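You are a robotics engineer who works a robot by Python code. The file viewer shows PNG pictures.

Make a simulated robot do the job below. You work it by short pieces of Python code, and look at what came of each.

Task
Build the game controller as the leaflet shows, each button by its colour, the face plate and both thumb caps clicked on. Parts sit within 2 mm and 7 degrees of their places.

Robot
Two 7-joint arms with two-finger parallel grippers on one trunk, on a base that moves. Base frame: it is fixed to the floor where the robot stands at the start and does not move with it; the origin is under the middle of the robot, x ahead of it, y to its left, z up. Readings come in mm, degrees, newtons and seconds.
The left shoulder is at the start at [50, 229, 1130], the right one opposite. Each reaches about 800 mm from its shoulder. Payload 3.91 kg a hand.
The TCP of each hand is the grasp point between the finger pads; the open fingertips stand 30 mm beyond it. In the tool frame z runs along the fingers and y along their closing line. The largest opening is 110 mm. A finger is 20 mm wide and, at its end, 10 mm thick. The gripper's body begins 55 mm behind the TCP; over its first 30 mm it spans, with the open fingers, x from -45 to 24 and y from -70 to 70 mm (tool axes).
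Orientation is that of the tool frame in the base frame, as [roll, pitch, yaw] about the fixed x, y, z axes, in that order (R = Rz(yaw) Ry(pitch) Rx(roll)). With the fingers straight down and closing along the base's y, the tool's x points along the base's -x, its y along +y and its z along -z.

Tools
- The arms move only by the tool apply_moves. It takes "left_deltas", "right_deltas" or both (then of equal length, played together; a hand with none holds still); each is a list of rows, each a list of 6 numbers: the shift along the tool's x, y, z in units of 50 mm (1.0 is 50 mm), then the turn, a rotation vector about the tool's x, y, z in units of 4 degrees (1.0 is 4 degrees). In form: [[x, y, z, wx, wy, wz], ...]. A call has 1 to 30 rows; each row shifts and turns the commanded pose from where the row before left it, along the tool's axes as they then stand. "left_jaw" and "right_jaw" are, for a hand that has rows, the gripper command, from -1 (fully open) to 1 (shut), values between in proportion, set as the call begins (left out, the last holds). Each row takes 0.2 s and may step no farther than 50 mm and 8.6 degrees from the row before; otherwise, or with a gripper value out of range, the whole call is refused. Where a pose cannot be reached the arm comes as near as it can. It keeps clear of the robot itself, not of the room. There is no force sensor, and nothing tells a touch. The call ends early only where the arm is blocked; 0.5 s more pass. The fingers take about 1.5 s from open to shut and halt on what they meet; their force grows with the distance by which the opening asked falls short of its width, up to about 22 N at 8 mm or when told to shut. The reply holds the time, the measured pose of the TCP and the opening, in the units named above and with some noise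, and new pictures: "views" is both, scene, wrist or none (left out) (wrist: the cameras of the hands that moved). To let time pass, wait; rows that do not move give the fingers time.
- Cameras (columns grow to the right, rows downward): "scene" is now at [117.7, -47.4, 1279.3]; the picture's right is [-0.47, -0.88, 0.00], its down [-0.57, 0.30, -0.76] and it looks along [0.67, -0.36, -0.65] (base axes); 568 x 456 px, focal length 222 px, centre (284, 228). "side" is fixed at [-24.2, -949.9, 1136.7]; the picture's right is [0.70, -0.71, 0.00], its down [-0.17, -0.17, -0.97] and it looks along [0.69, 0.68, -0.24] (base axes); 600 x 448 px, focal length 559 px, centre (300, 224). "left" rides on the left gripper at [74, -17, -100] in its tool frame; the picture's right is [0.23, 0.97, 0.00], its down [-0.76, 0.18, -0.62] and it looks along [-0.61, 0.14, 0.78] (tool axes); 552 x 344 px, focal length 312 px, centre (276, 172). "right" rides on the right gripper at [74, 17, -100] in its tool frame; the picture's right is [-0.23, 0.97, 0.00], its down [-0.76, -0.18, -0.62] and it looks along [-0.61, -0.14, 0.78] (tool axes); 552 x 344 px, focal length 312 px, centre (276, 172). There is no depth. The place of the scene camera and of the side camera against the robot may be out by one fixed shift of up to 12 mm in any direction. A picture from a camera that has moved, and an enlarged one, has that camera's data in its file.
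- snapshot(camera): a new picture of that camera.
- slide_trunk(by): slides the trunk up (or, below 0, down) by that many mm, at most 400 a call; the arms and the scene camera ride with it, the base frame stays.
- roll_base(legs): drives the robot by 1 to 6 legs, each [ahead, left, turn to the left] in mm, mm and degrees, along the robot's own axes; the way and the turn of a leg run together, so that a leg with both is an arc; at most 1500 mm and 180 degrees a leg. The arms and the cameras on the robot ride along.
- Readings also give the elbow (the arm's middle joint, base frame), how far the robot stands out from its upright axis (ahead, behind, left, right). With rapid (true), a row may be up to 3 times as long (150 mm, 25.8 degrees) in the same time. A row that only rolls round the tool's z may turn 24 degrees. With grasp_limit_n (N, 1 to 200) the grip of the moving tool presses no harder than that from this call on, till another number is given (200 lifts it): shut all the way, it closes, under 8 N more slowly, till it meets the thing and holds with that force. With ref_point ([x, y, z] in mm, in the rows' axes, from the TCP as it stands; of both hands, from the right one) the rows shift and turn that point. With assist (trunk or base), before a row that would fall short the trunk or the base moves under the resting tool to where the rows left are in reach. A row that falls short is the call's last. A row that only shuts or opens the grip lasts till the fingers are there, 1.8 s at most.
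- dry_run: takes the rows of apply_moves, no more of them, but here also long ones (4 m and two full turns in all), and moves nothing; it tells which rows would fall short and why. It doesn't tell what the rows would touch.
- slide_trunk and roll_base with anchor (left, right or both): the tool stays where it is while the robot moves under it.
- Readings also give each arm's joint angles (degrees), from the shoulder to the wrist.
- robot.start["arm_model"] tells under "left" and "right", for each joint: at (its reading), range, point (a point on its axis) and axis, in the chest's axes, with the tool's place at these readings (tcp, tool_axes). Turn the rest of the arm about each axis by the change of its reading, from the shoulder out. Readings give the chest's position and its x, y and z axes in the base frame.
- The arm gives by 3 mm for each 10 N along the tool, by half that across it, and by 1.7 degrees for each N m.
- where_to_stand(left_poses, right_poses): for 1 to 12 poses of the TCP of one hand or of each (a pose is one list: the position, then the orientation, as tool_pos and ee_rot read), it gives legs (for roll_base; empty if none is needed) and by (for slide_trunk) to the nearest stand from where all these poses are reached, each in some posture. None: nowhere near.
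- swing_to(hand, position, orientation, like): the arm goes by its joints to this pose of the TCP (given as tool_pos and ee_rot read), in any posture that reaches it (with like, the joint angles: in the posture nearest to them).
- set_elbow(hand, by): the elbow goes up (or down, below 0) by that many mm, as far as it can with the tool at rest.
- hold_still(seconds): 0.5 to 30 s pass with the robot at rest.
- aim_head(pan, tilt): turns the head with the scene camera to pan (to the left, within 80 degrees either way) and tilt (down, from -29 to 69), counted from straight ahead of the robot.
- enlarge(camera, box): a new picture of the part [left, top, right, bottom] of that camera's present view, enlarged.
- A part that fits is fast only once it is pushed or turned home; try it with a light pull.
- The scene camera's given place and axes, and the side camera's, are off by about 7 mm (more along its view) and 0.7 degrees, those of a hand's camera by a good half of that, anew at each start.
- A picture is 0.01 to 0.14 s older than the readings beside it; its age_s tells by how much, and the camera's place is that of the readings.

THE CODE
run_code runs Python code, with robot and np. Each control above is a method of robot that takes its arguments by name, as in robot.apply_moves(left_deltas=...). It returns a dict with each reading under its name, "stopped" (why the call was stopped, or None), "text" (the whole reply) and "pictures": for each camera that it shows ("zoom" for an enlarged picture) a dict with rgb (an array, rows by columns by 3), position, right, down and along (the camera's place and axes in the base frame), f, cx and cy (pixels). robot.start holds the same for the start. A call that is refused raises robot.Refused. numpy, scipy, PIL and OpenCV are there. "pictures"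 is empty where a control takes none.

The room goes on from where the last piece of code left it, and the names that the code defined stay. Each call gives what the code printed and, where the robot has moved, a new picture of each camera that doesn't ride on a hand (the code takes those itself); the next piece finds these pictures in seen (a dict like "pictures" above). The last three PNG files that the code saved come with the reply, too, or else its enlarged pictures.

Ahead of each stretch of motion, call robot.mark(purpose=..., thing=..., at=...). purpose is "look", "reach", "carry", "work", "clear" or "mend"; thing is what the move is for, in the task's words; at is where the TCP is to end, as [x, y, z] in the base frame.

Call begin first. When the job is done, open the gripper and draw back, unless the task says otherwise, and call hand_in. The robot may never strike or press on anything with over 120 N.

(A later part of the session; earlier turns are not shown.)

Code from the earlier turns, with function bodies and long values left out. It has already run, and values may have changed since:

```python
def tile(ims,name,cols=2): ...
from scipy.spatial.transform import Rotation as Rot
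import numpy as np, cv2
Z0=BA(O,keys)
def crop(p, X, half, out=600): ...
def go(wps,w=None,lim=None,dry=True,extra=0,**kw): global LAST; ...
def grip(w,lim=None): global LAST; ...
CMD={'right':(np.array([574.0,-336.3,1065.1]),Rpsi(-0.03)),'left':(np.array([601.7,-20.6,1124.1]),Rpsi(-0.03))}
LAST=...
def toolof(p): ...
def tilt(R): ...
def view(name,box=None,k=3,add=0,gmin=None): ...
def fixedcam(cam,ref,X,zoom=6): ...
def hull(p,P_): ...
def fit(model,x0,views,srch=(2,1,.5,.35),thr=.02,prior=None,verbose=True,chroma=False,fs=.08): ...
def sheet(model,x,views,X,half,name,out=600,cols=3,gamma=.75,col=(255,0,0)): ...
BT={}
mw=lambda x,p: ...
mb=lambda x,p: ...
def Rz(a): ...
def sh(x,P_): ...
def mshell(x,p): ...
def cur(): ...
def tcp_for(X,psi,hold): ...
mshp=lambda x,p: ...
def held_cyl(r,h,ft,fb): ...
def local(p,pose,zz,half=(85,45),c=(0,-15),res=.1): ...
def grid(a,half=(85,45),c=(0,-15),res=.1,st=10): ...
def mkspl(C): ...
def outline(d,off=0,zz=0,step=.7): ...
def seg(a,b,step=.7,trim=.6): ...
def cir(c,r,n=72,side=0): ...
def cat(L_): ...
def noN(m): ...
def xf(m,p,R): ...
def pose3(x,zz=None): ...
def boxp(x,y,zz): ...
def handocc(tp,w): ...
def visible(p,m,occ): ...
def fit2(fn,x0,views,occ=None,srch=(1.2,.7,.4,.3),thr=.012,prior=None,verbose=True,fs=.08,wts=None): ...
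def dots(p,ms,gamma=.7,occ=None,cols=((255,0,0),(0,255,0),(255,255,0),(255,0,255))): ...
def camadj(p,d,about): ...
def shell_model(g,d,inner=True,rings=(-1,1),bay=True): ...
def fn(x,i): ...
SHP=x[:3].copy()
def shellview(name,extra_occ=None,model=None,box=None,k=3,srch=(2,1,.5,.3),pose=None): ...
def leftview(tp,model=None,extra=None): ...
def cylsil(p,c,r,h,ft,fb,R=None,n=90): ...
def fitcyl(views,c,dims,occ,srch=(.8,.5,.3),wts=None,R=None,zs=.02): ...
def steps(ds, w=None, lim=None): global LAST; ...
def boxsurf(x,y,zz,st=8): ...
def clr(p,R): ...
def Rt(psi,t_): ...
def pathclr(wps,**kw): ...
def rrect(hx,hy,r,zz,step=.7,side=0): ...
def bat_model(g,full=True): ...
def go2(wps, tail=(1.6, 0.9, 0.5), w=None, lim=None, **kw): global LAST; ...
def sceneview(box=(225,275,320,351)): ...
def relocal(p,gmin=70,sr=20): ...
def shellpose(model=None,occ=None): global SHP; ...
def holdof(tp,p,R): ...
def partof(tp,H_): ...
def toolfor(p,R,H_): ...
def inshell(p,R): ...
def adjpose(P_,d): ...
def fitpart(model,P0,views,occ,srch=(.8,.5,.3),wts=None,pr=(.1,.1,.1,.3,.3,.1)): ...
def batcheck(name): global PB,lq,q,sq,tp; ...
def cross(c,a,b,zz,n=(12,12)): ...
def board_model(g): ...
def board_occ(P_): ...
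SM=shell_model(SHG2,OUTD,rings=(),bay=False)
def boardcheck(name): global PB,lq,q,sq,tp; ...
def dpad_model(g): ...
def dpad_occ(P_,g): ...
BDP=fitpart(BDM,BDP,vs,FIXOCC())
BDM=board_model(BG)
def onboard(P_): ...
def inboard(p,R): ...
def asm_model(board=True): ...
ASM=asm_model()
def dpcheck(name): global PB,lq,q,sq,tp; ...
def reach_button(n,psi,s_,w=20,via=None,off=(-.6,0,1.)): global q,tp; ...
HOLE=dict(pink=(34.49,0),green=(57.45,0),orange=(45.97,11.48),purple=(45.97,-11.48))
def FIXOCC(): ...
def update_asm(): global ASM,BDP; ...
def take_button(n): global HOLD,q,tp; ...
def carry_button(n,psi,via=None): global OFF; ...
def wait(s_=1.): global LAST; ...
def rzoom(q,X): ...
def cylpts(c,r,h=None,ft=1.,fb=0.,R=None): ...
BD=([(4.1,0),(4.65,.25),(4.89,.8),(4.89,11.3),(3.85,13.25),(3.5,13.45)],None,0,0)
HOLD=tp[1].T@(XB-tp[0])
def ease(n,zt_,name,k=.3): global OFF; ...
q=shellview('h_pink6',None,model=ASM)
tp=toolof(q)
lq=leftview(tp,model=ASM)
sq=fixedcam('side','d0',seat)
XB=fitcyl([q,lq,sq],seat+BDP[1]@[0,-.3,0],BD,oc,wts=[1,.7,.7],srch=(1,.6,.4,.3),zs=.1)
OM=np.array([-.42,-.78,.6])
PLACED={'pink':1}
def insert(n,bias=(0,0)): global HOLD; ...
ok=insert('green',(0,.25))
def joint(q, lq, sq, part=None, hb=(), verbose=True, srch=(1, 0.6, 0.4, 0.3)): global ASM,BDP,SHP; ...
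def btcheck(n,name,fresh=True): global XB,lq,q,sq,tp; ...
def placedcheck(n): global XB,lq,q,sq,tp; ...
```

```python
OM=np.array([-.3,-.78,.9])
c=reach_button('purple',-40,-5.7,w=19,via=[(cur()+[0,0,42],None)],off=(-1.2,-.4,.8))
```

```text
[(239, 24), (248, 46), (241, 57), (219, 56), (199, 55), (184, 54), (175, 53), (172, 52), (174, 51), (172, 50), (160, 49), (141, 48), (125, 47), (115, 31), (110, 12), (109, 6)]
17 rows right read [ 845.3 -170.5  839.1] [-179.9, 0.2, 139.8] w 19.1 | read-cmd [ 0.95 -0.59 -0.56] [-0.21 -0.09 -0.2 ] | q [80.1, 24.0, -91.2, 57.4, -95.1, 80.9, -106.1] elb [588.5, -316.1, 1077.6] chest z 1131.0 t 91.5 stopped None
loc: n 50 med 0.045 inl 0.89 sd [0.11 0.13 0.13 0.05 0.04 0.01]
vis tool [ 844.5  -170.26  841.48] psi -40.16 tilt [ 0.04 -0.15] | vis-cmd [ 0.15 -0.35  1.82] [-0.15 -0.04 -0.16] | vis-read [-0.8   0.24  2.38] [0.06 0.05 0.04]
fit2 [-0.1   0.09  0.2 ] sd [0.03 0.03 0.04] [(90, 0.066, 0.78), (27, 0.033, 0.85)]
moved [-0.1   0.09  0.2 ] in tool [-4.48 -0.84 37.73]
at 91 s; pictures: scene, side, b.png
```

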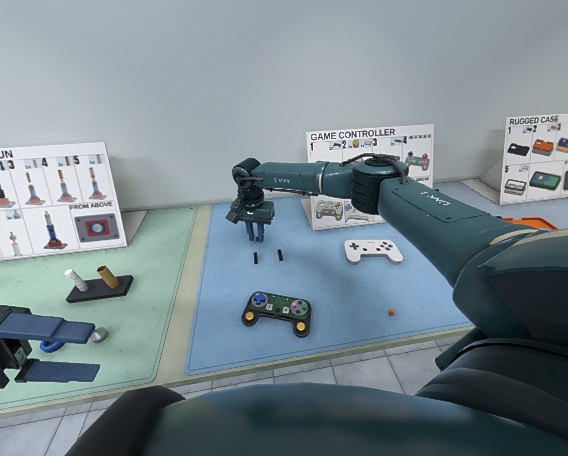

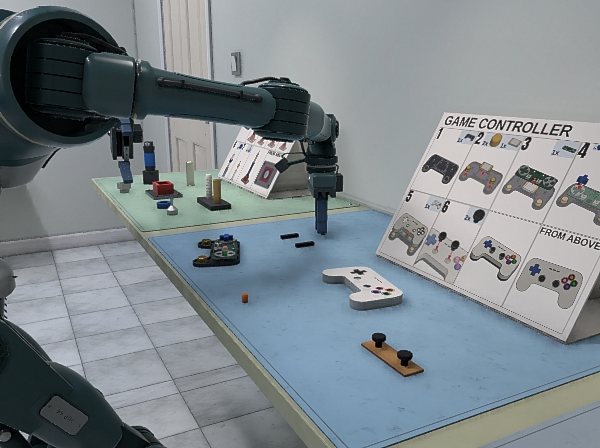

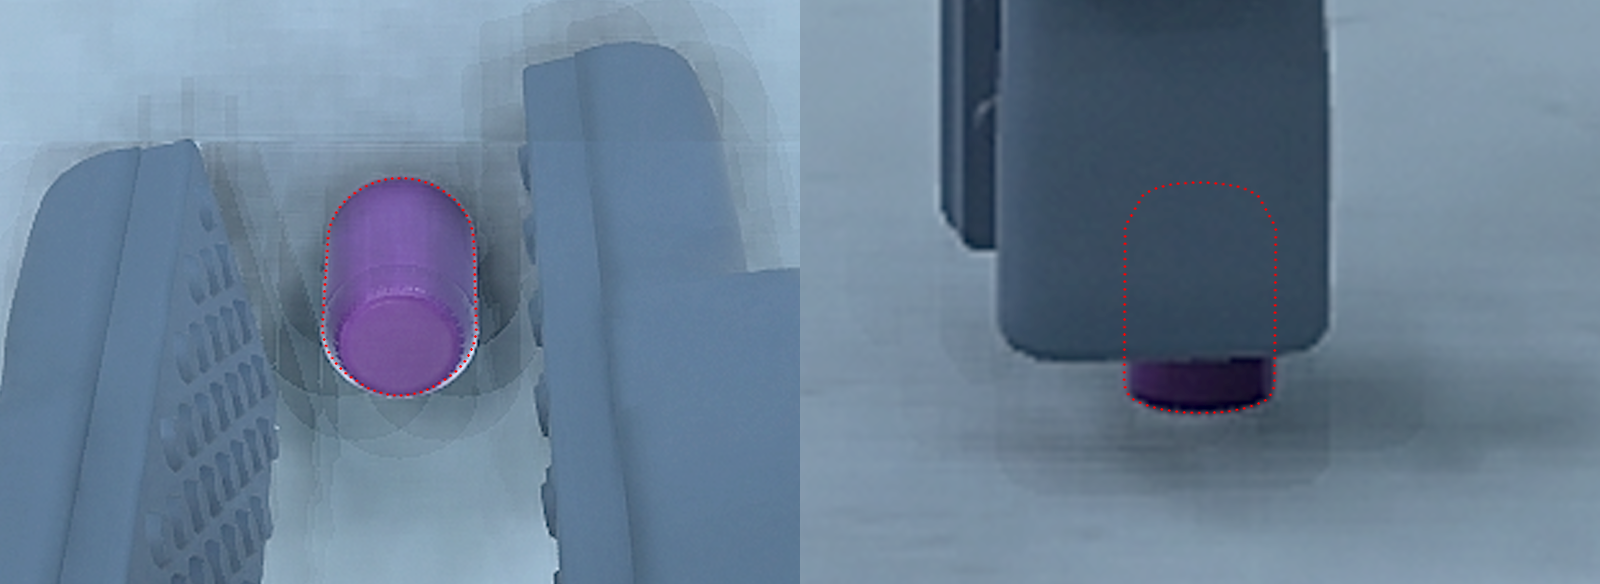

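```python
def regrasp_check(n,w=19):
    global q,tp
    q=view('p2_'+n);tp=toolof(q);sq=fixedcam('side','d0',[*BT[n][:2],Z0+10])
    c=fitcyl([q,sq],[*BT[n][:2],Z0],BD,handocc(tp,w),zs=.5);o=tp[1].T@(c-tp[0]);print('in tool',o);return o
d=tp[1]@[1.0,-.45,.7]
steps([tuple(d*.6),tuple(d*.4)])
o=regrasp_check('purple')
if -6.8<o[0]<-5.0 and abs(o[1])<.9:
    take_button('purple');vs=update_asm()
    carry_button('purple',-40.2)
```

```text
right read [ 842.7 -169.3  837.9] [-179.9, 0.2, 139.8] w 19.1 | read-cmd [-0.6   0.31 -1.06] [-0.21 -0.09 -0.2 ] | q [80.0, 24.4, -91.2, 58.1, -95.2, 80.7, -105.6] elb [587.6, -318.6, 1077.2] chest z 1131.0 t 92.0 stopped None
loc: n 52 med 0.054 inl 0.86 sd [0.15 0.17 0.17 0.06 0.06 0.02]
vis tool [ 842.73 -170.53  840.65] psi -40.18 tilt [ 0.13 -0.18] | vis-cmd [-0.56 -0.92  1.69] [-0.18 -0.13 -0.18] | vis-read [ 0.03 -1.23  2.75] [ 0.03 -0.04  0.02]
fit2 [-0.04  0.15  0.15] sd [0.03 0.03 0.04] [(90, 0.065, 0.8), (22, 0.014, 0.95)]
in tool [-5.61  0.57 36.96]
right read [ 842.7 -169.4  837.8] [-179.9, 0.2, 139.8] w 9.3 | read-cmd [-0.6   0.21 -1.16] [-0.21 -0.09 -0.2 ] | q [80.0, 24.4, -91.2, 58.1, -95.2, 80.7, -105.6] elb [587.6, -318.6, 1077.2] chest z 1131.0 t 93.2 stopped None
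loc: n 55 med 0.057 inl 0.84 sd [0.17 0.22 0.21 0.08 0.07 0.02]
vis tool [ 842.7  -170.63  840.61] psi -40.19 tilt [ 0.08 -0.1 ] | vis-cmd [-0.59 -1.02  1.65] [-0.1  -0.08 -0.19] | vis-read [ 0.   -1.23  2.81] [0.1  0.01 0.01]
fit2 [-0.1   0.02  0.43] sd [0.06 0.05 0.04] [(30, 0.064, 0.97), (27, 0.066, 0.74)]
hold [-5.67 -0.19 36.63] 0.43440737768492
loc: n 290 med 0.051 inl 0.84 sd [0.09 0.1  0.07 0.01 0.01 0.01]
loc: n 261 med 0.040 inl 0.89 sd [0.04 0.03 0.05 0.   0.   0.  ]
fit2 [ 613.91 -132.    -40.1 ] sd [0.01 0.01 0.01] [(1393, 0.039, 0.94), (1142, 0.034, 0.97), (1118, 0.077, 0.77)]
shell moved by [-0.11 -0.14  0.01]
fit2 [-0.03  0.03  0.04  0.05  0.05  0.01] sd [0.01 0.01 0.01 0.02 0.02 0.01] [(648, 0.048, 0.85), (479, 0.043, 0.93), (543, 0.058, 0.8)]
board [-0.28 -0.19 11.58] [ 0.09  0.01 -0.08]
[(111, 14), (116, 35), (130, 57), (151, 57), (178, 57), (208, 58), (238, 58), (269, 58), (285, 48), (279, 29), (277, 24)]
14 rows right read [ 571.6 -157.   858.6] [-179.9, -0.1, 139.8] w 8.8 | read-cmd [-0.   -2.21  1.45] [-0.01  0.14  0.  ] | q [78.1, 53.0, -96.1, 131.2, -105.7, 83.2, -60.4] elb [499.2, -444.7, 1091.2] chest z 1132.9 t 96.1 stopped None
fit2 [ 0.18 -0.9   1.49  0.02  0.11  0.06] sd [0.01 0.02 0.04 0.02 0.03 0.01] [(1340, 0.029, 0.94)]
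vis tool [ 571.53 -156.48  859.54] psi -40.14 tilt [-0.11  0.02] | vis-cmd [-0.07 -1.69  2.39] [0.02 0.11 0.06]
shell d [ 0.  0. -0.] board [-0.18 -0.11 11.54] [ 0.12 -0.04 -0.14]
offset [ 0.02 -1.59  2.33] tilt [-0.09  0.05] tips 25.926572880555682 | by hold [0.53 0.69 7.74] fit [0.54 0.49 7.86]
at 96 s; pictures: scene, side, b.png, a.png
```

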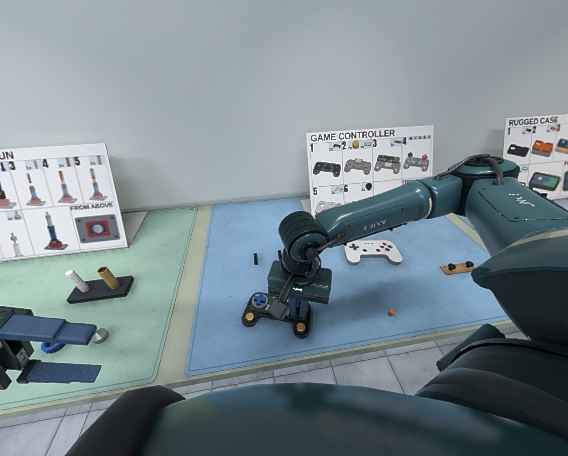

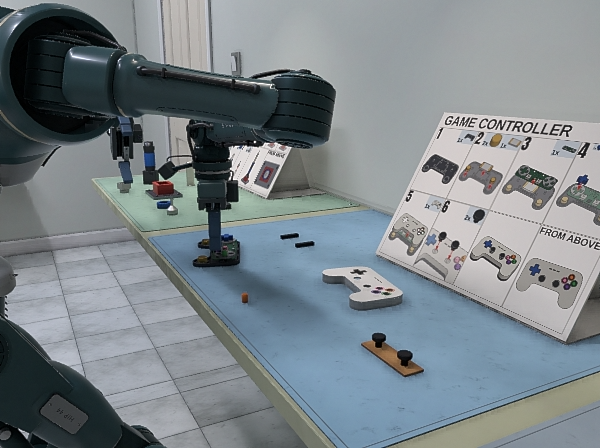

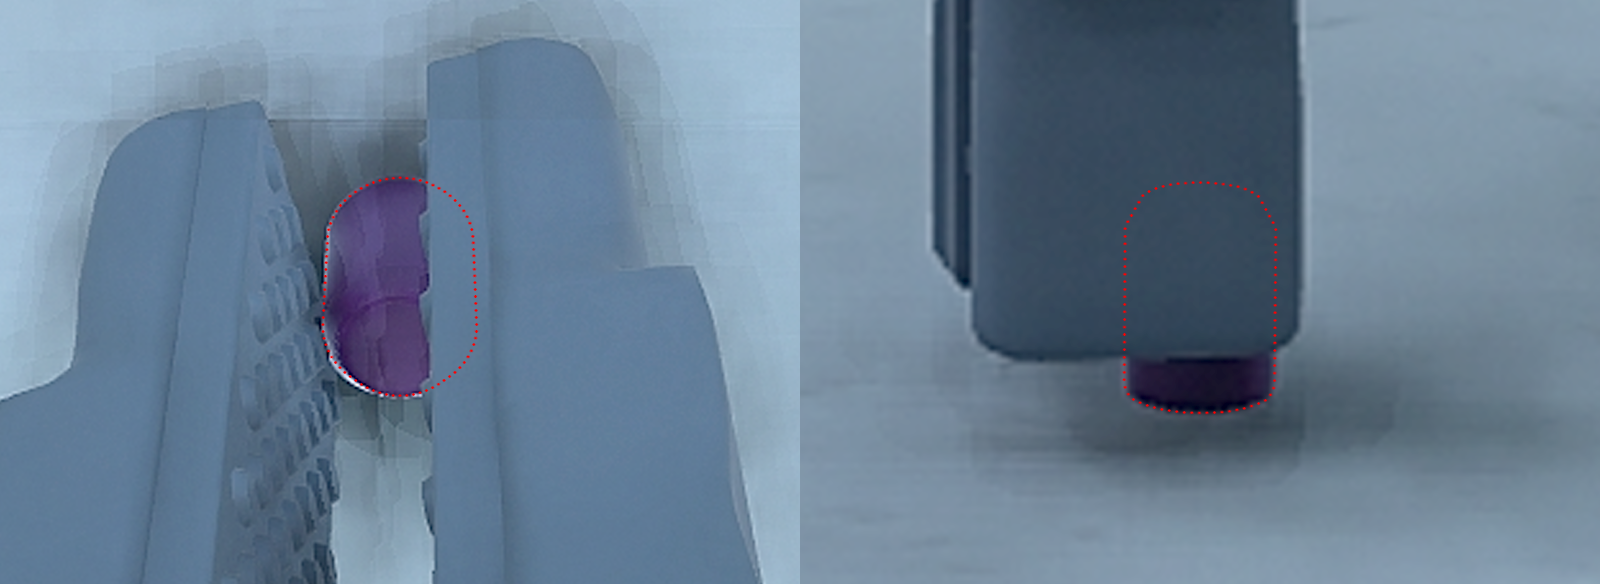

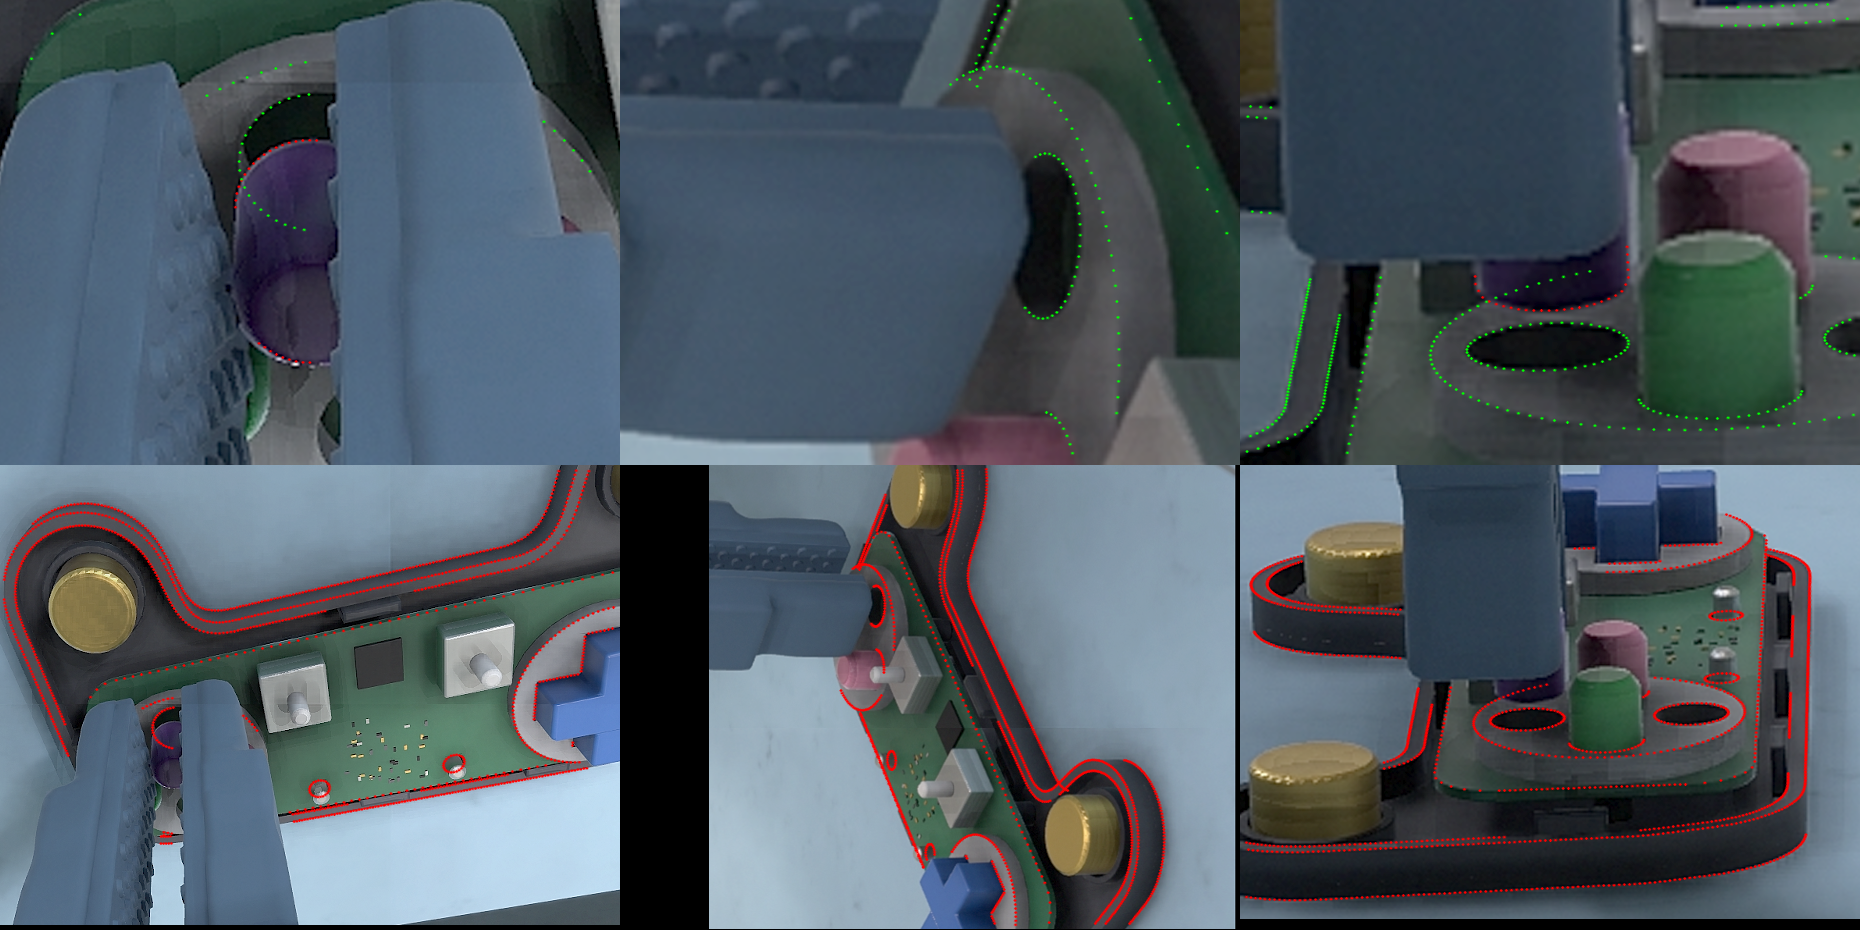

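```python
import inspect
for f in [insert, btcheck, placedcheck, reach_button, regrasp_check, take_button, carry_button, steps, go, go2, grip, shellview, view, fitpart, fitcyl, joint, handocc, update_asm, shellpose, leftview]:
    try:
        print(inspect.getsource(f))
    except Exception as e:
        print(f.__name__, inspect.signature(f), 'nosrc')
print(cur(), HOLD, BT, PLACED, HOLE)
```

```text
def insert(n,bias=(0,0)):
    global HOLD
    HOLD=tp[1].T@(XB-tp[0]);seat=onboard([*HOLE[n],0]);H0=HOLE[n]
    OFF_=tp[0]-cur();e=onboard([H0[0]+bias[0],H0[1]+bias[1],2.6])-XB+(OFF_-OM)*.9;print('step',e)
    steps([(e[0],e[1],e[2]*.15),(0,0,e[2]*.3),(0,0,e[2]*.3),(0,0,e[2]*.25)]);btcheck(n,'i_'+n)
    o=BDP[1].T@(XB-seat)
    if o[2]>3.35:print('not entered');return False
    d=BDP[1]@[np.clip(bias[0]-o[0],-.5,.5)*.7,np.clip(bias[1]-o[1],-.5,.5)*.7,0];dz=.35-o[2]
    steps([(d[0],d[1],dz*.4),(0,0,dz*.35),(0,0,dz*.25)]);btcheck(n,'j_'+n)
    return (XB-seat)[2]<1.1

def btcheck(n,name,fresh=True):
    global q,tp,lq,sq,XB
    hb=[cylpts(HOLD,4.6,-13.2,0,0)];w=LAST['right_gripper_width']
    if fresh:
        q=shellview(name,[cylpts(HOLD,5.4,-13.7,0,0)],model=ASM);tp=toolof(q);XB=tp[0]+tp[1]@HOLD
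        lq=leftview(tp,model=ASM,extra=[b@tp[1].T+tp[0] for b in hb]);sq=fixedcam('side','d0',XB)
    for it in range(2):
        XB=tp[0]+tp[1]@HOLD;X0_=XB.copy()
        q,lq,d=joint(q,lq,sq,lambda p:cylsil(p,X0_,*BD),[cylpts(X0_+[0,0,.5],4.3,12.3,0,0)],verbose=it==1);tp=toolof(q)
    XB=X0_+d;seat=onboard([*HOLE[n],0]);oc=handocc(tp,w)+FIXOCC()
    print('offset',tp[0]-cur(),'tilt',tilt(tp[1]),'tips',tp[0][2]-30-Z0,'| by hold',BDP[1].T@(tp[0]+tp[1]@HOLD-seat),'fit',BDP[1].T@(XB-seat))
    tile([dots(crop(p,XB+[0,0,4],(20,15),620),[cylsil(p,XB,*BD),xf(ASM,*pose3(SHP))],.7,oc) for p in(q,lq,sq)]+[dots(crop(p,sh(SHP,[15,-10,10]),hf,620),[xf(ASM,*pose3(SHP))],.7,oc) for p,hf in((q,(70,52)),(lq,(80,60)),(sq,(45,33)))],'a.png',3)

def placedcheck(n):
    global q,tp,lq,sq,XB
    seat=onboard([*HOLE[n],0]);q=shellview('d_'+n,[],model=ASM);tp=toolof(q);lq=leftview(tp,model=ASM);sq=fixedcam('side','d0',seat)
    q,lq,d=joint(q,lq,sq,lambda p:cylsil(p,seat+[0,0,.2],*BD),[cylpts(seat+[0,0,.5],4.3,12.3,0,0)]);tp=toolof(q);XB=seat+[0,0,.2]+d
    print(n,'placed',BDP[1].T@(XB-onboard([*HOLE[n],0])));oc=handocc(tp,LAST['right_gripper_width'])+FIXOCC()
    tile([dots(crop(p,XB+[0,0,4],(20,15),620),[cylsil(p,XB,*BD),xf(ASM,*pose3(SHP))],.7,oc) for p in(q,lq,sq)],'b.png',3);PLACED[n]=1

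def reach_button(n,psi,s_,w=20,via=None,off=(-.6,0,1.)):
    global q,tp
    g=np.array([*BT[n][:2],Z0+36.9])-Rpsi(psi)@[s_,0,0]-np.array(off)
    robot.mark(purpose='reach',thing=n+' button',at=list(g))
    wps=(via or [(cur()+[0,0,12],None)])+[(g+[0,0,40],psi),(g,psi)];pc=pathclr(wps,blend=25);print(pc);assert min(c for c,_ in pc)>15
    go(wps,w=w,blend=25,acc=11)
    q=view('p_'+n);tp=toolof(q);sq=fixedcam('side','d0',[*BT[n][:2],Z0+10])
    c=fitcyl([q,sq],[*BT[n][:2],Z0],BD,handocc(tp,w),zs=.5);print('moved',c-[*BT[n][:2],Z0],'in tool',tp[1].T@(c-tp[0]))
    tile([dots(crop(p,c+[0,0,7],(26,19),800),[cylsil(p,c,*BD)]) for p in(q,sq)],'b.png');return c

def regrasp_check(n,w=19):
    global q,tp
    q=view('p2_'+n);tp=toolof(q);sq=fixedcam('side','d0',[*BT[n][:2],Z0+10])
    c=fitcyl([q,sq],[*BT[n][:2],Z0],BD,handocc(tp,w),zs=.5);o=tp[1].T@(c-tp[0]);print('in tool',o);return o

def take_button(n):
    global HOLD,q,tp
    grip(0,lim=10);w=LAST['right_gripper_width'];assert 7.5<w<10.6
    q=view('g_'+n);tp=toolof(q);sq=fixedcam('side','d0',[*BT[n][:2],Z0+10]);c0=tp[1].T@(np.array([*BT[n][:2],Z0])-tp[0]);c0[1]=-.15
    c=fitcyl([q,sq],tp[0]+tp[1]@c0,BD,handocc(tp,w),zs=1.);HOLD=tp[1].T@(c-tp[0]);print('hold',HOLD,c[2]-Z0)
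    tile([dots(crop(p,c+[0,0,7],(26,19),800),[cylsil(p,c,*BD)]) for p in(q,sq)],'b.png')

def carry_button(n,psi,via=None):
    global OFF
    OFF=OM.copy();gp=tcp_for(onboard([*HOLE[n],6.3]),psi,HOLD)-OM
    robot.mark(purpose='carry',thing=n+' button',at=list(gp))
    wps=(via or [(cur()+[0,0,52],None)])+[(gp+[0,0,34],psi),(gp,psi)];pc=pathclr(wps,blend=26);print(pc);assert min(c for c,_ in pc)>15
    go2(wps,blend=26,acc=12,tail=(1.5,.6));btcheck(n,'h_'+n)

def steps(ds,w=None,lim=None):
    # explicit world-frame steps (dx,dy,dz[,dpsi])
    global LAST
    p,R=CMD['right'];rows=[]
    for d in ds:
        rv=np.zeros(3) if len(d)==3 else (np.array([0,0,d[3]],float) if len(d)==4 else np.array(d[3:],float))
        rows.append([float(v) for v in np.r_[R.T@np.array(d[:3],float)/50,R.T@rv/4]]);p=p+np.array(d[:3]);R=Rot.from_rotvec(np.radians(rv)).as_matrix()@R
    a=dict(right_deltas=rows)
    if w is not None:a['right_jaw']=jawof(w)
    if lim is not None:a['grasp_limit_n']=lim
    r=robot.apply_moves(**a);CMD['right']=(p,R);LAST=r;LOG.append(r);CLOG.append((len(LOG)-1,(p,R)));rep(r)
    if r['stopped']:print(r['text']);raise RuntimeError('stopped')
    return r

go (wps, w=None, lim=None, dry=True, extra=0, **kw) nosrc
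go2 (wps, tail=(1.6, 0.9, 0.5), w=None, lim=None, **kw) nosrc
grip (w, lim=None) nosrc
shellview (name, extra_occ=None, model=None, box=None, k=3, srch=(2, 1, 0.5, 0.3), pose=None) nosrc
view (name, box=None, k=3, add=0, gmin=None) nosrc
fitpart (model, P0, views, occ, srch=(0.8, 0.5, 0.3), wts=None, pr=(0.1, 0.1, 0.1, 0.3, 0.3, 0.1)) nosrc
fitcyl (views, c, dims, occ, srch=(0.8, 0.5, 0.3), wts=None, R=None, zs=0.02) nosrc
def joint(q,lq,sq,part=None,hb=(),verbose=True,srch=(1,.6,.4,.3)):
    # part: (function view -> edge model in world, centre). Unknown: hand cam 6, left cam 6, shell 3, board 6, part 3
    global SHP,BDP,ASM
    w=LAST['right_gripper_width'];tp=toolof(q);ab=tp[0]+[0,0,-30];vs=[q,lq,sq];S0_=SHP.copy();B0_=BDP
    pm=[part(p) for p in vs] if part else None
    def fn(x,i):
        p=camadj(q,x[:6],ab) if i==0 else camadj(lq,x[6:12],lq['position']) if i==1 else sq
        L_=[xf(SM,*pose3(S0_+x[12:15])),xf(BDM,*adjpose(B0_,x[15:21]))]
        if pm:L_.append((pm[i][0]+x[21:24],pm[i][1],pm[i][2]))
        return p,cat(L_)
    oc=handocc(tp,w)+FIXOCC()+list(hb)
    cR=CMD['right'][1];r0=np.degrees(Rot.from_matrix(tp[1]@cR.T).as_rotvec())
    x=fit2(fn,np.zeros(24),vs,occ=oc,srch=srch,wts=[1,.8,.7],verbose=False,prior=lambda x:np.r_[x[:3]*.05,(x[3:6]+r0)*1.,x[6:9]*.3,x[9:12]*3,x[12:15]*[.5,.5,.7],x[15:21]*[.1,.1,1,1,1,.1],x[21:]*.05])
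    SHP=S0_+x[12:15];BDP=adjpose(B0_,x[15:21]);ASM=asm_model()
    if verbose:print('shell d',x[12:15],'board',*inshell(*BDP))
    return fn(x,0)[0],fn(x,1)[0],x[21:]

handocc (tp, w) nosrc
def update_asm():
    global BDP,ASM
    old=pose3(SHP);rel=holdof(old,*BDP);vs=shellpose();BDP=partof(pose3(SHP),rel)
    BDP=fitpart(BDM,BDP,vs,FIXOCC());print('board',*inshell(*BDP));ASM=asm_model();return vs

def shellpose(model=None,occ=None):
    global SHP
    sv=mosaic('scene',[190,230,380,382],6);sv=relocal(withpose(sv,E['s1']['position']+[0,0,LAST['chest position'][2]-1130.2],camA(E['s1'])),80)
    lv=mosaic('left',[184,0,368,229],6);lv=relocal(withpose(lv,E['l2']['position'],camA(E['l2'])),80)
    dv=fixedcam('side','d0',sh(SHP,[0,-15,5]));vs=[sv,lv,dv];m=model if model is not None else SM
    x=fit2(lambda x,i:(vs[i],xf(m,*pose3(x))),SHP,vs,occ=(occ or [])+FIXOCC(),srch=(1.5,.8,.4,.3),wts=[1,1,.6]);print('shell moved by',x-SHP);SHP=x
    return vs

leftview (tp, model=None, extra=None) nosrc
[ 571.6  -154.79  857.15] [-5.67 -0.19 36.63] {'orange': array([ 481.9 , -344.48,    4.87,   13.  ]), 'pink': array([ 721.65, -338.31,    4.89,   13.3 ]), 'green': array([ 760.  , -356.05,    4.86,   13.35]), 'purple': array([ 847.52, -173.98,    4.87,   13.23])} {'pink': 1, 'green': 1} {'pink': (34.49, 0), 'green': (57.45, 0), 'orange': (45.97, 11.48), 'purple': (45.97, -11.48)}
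at 96 s; pictures: none, as the robot has not moved
```

```python
print(insert('purple'))
```

```text
step [ 0.27 -0.01 -3.97]
right read [ 571.3 -153.9  852.5] [-179.9, -0.1, 139.8] w 8.8 | read-cmd [-0.57  0.9  -0.68] [-0.01  0.14  0.  ] | q [77.5, 52.7, -96.4, 130.7, -106.4, 82.8, -60.4] elb [497.2, -443.5, 1087.4] chest z 1132.9 t 97.2 stopped None
fit2 [0.58 0.13 1.04 0.07 0.09 0.03] sd [0.01 0.02 0.03 0.02 0.02 0.01] [(1330, 0.026, 0.96)]
vis tool [ 572.2  -155.49  855.12] psi -40.17 tilt [-0.09  0.07] | vis-cmd [ 0.32 -0.69  1.94] [0.07 0.09 0.03]
shell d [-0. -0. -0.] board [-0.18 -0.12 11.55] [ 0.08 -0.05 -0.13]
offset [ 0.3  -0.7   1.94] tilt [-0.09  0.07] tips 21.560161497212675 | by hold [-0.53  0.33  3.47] fit [-0.53  0.27  3.53]
not entered
False
at 97 s; pictures: scene, side, a.png
```

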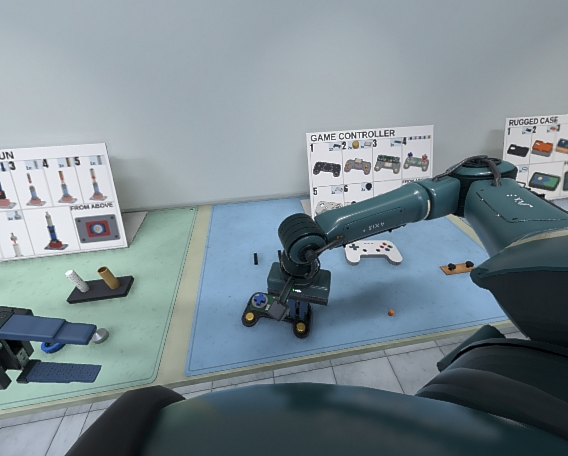

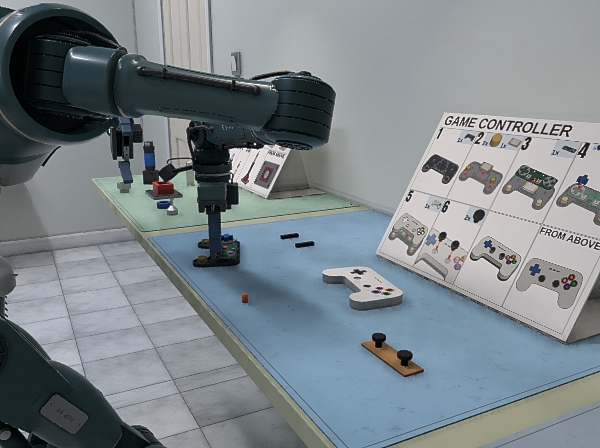

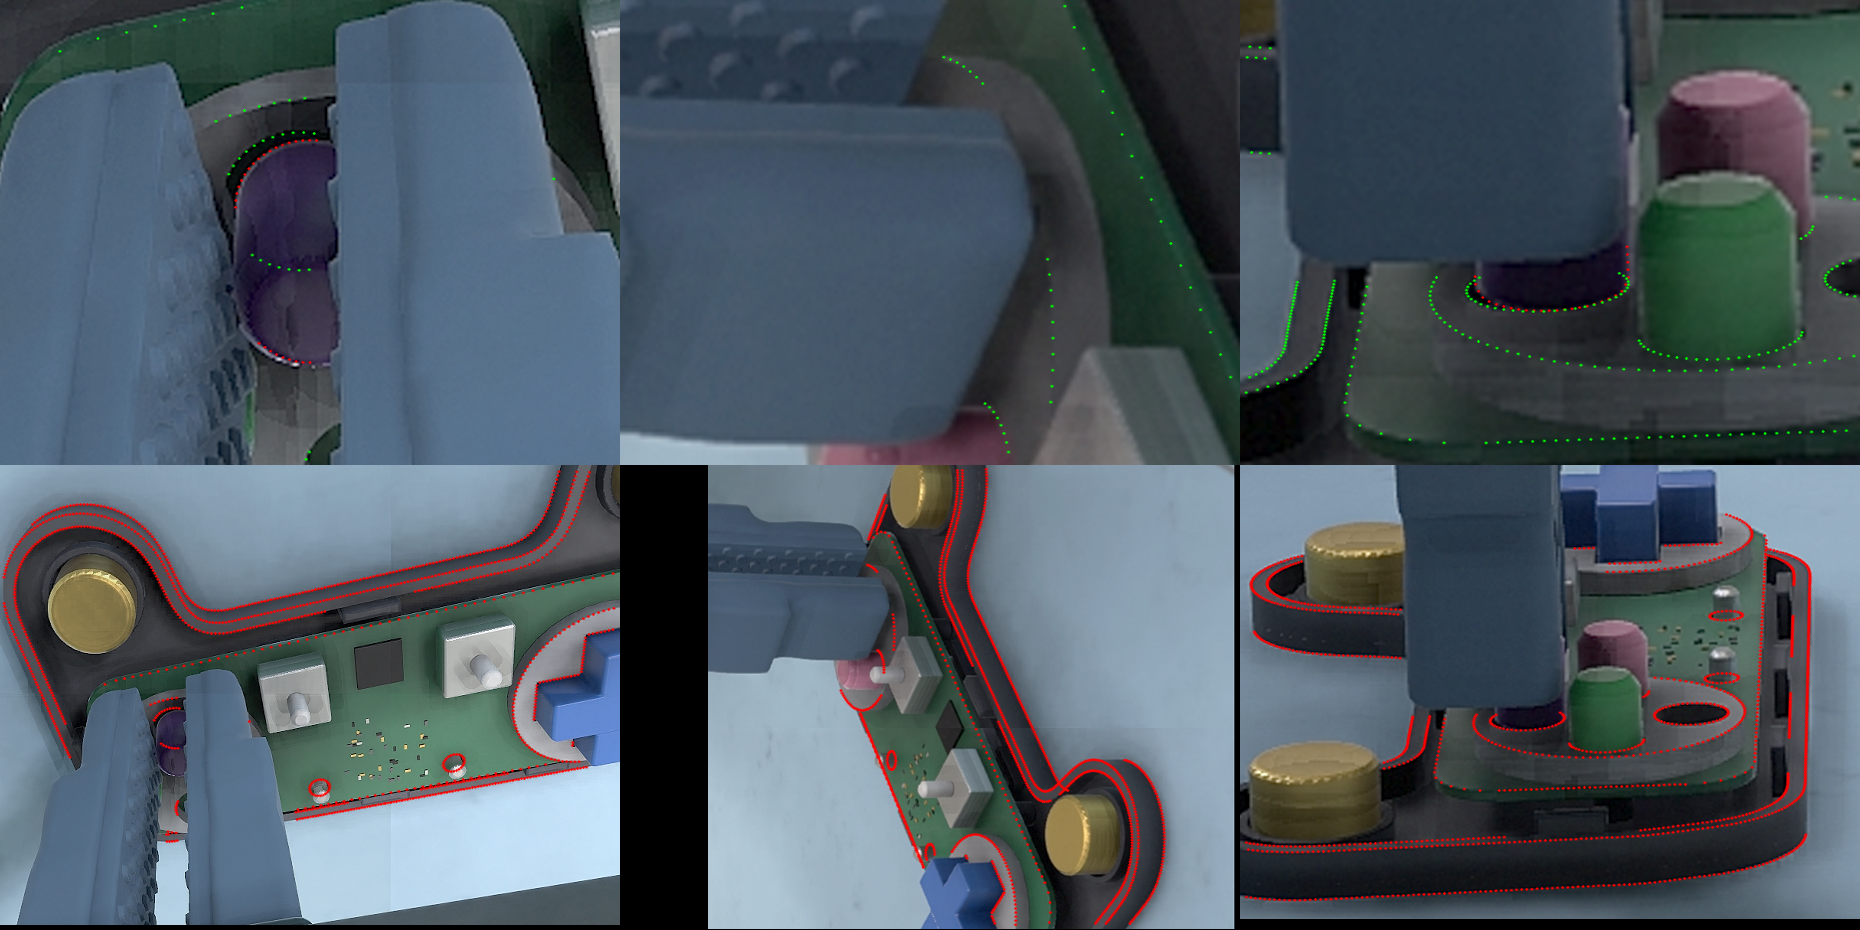

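```python
o=BDP[1].T@(XB-onboard([*HOLE['purple'],0]))
d=BDP[1]@[-o[0]*.7,-o[1]*.7,0];dz=.65-o[2]
steps([(d[0],d[1],dz*.2),(0,0,dz*.3),(0,0,dz*.3),(0,0,dz*.2)]);btcheck('purple','j_purple')
```

```text
right read [ 571.4 -154.7  850.5] [-179.9, -0.1, 139.8] w 8.8 | read-cmd [-0.09  0.27  0.2 ] [-0.01  0.14  0.  ] | q [77.1, 52.6, -96.7, 130.6, -107.0, 82.5, -60.3] elb [501.6, -443.3, 1082.0] chest z 1132.9 t 98.3 stopped None
fit2 [0.28 0.54 0.57 0.07 0.1  0.02] sd [0.01 0.02 0.03 0.02 0.02 0.01] [(1309, 0.027, 0.96)]
vis tool [ 571.52 -155.25  851.77] psi -40.18 tilt [-0.1   0.07] | vis-cmd [ 0.03 -0.28  1.47] [0.07 0.1  0.02]
shell d [0. 0. 0.] board [-0.27 -0.12 11.43] [ 0.1  -0.05 -0.24]
offset [-0.05 -0.46  1.48] tilt [-0.11  0.07] tips 18.214815957902943 | by hold [-0.19 -0.26  0.25] fit [ 0.34 -1.79  1.77]
at 98 s; pictures: scene, side, a.png
```

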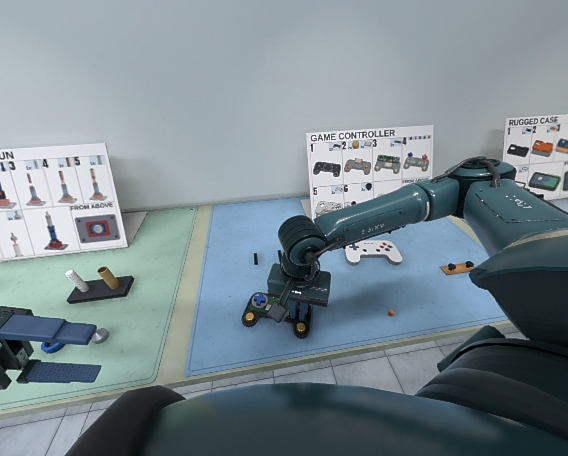

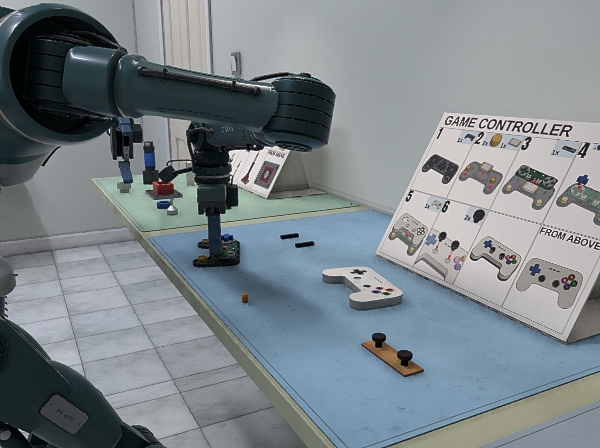

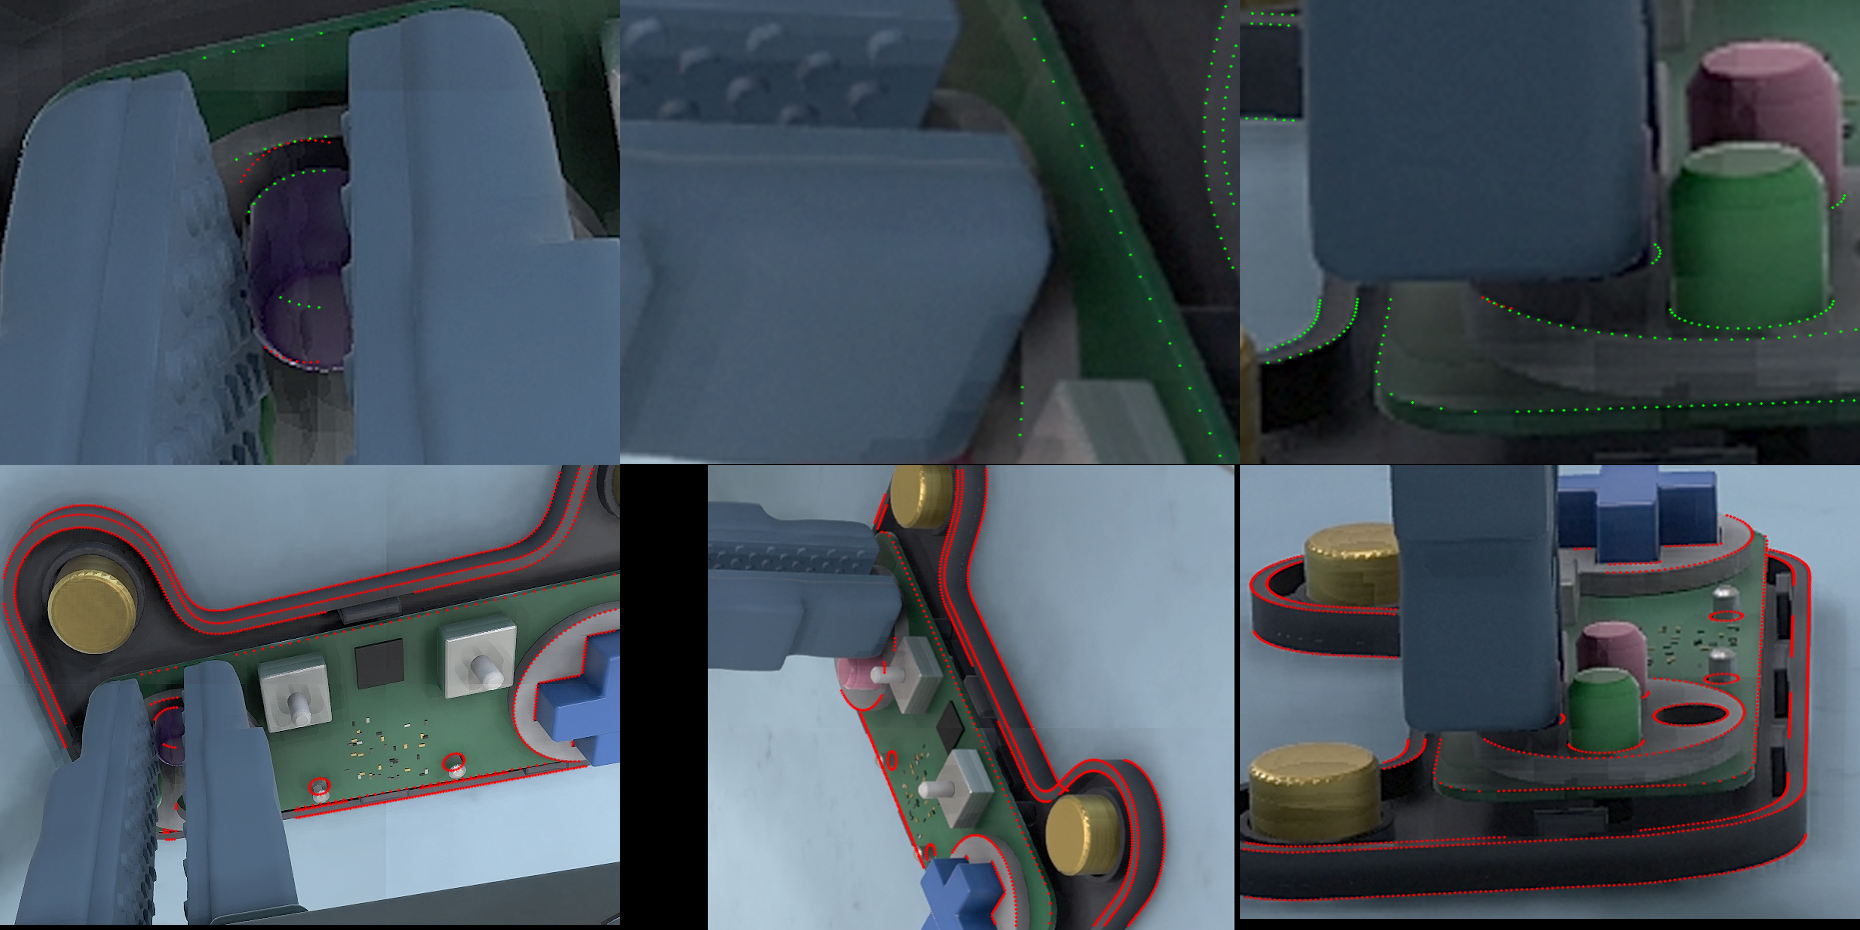

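```python
robot.mark(purpose='clear',thing='purple button',at=list(cur()+[0,0,20]))
grip(15)
placedcheck('purple')
print(SHP, inshell(*BDP))
```

```text
right read [ 571.3 -154.7  850.5] [-179.9, -0.1, 139.8] w 14.6 | read-cmd [-0.19  0.27  0.2 ] [-0.01  0.14  0.  ] | q [77.1, 52.6, -96.7, 130.6, -107.0, 82.5, -60.3] elb [501.6, -443.3, 1082.0] chest z 1132.9 t 98.9 stopped None
fit2 [0.16 0.37 0.39 0.08 0.12 0.05] sd [0.01 0.02 0.03 0.02 0.02 0.01] [(1370, 0.028, 0.95)]
vis tool [ 571.41 -155.42  851.59] psi -40.15 tilt [-0.12  0.08] | vis-cmd [-0.08 -0.45  1.29] [0.08 0.12 0.05]
shell d [ 0.13  0.17 -0.  ] board [-0.31 -0.15 11.54] [ 0.07 -0.03 -0.25]
purple placed [ 0.06  0.74 -0.8 ]
[ 614.04 -131.88  -40.11] (array([-0.31, -0.15, 11.54]), array([ 0.07, -0.03, -0.25]))
at 99 s; pictures: scene, side, b.png
```

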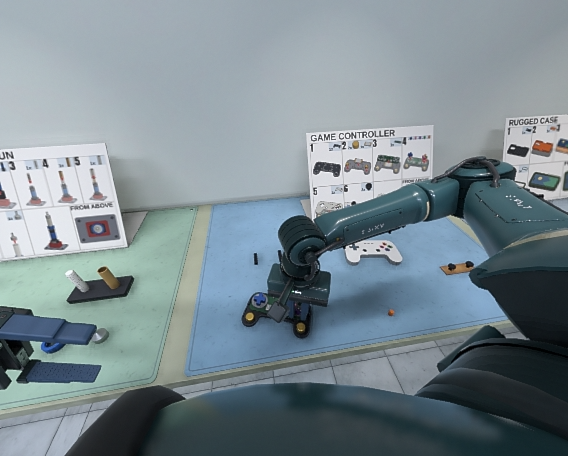

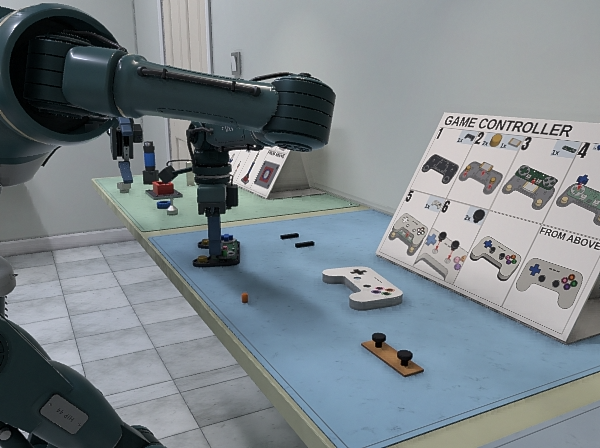

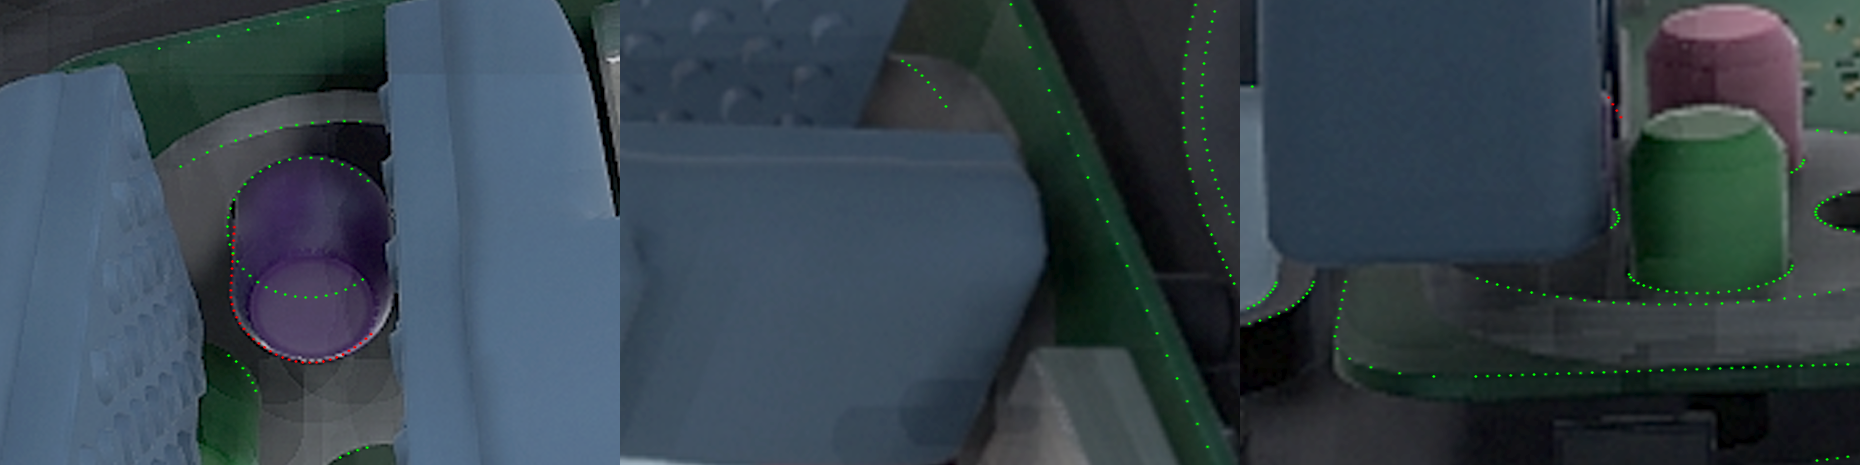

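```python
c=reach_button('orange',-40.2,5.7,w=17,via=[(cur()+[0,0,45],None)],off=(-.7,-.2,1.2))
```

```text
[(277, 24), (285, 45), (286, 60), (274, 57), (265, 54), (262, 50), (263, 47), (256, 29), (249, 11), (247, 6)]
11 rows right read [ 484.8 -349.4  839.6] [-179.9, -0.1, 139.9] w 16.7 | read-cmd [-2.15 -1.44  0.34] [-0.01  0.14  0.1 ] | q [71.4, 101.2, -98.4, 138.9, -108.3, 70.2, -99.3] elb [260.7, -516.2, 1136.9] chest z 1126.9 t 101.6 stopped None
loc: n 58 med 0.058 inl 0.81 sd [0.11 0.19 0.14 0.06 0.04 0.02]
vis tool [ 485.55 -348.98  841.76] psi -40.13 tilt [-0.15  0.14] | vis-cmd [-1.4  -1.03  2.5 ] [0.14 0.15 0.07] | vis-read [0.75 0.42 2.16] [ 0.15  0.01 -0.03]
fit2 [0.06 0.08 0.16] sd [0.04 0.03 0.04] [(90, 0.062, 0.73), (15, 0.019, 1.0)]
moved [0.06 0.08 0.16] in tool [ 5.57  1.19 38.06]
at 102 s; pictures: scene, side, b.png
```

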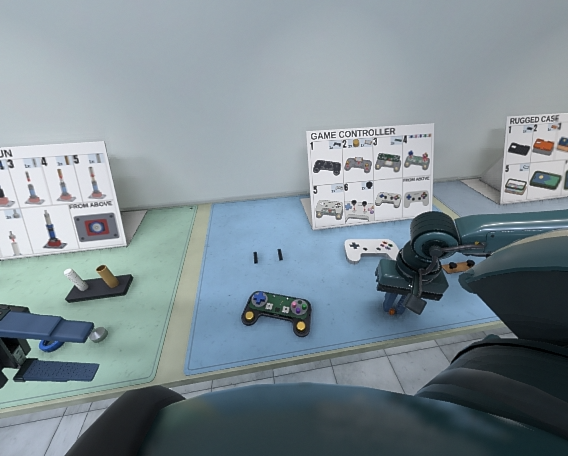

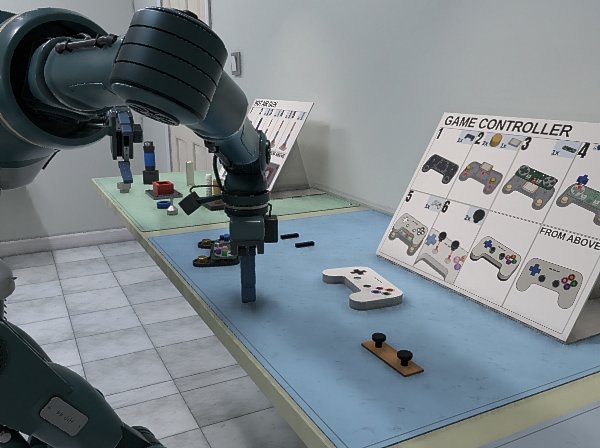

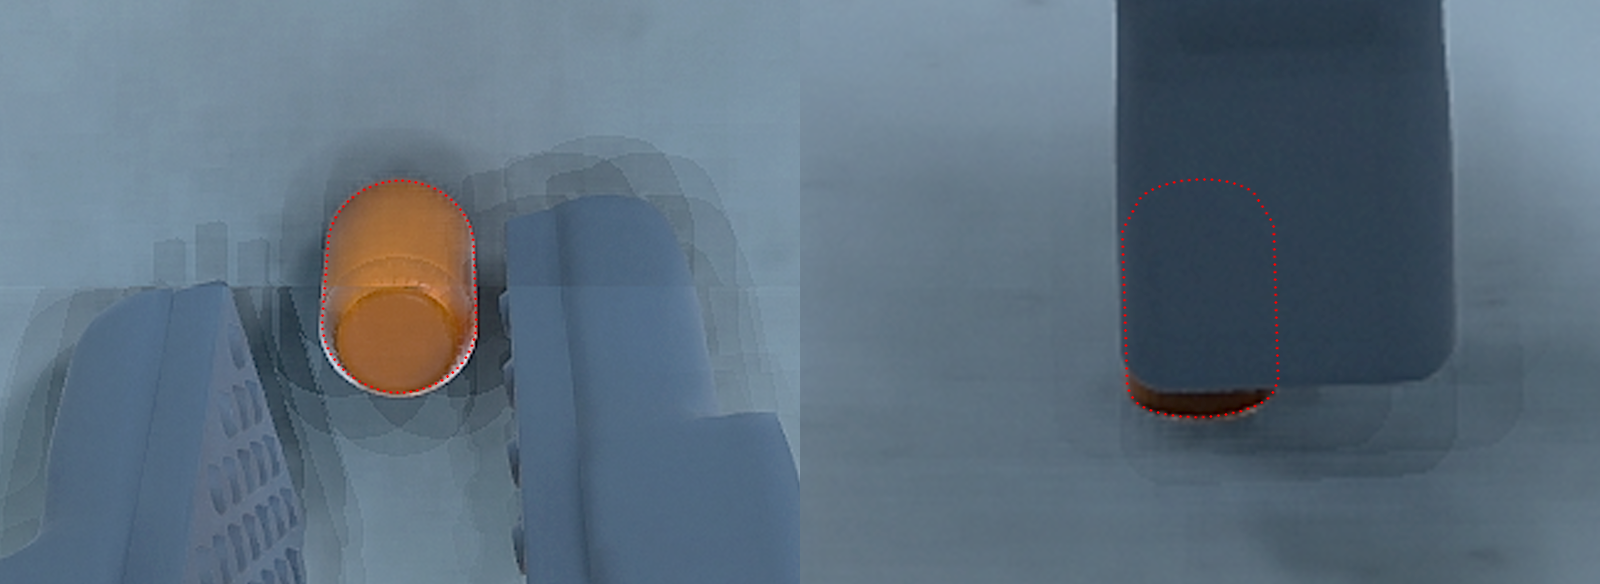

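```python
d=tp[1]@np.array([0,.9,.9]);steps([tuple(d)]);o=regrasp_check('orange',17)
```

```text
right read [ 486.4 -347.1  839.5] [-180.0, -0.1, 139.8] w 16.7 | read-cmd [-1.13  0.17  1.14] [0.06 0.08 0.  ] | q [71.3, 100.8, -98.5, 138.9, -108.5, 70.1, -98.8] elb [263.7, -515.5, 1138.2] chest z 1126.9 t 102.2 stopped None
loc: n 50 med 0.060 inl 0.85 sd [0.13 0.19 0.14 0.06 0.04 0.02]
vis tool [ 486.37 -347.41  840.86] psi -40.20 tilt [-0.09  0.03] | vis-cmd [-1.15 -0.14  2.5 ] [0.03 0.09 0.  ] | vis-read [-0.03 -0.31  1.36] [-0.03  0.02  0.  ]
fit2 [0.08 0.16 0.14] sd [0.04 0.03 0.05] [(90, 0.068, 0.73), (13, 0.016, 1.0)]
in tool [ 5.29 -0.45 37.17]
at 102 s; pictures: scene, side, 918_zoom.png, 919_zoom.png, 920_zoom.png
```

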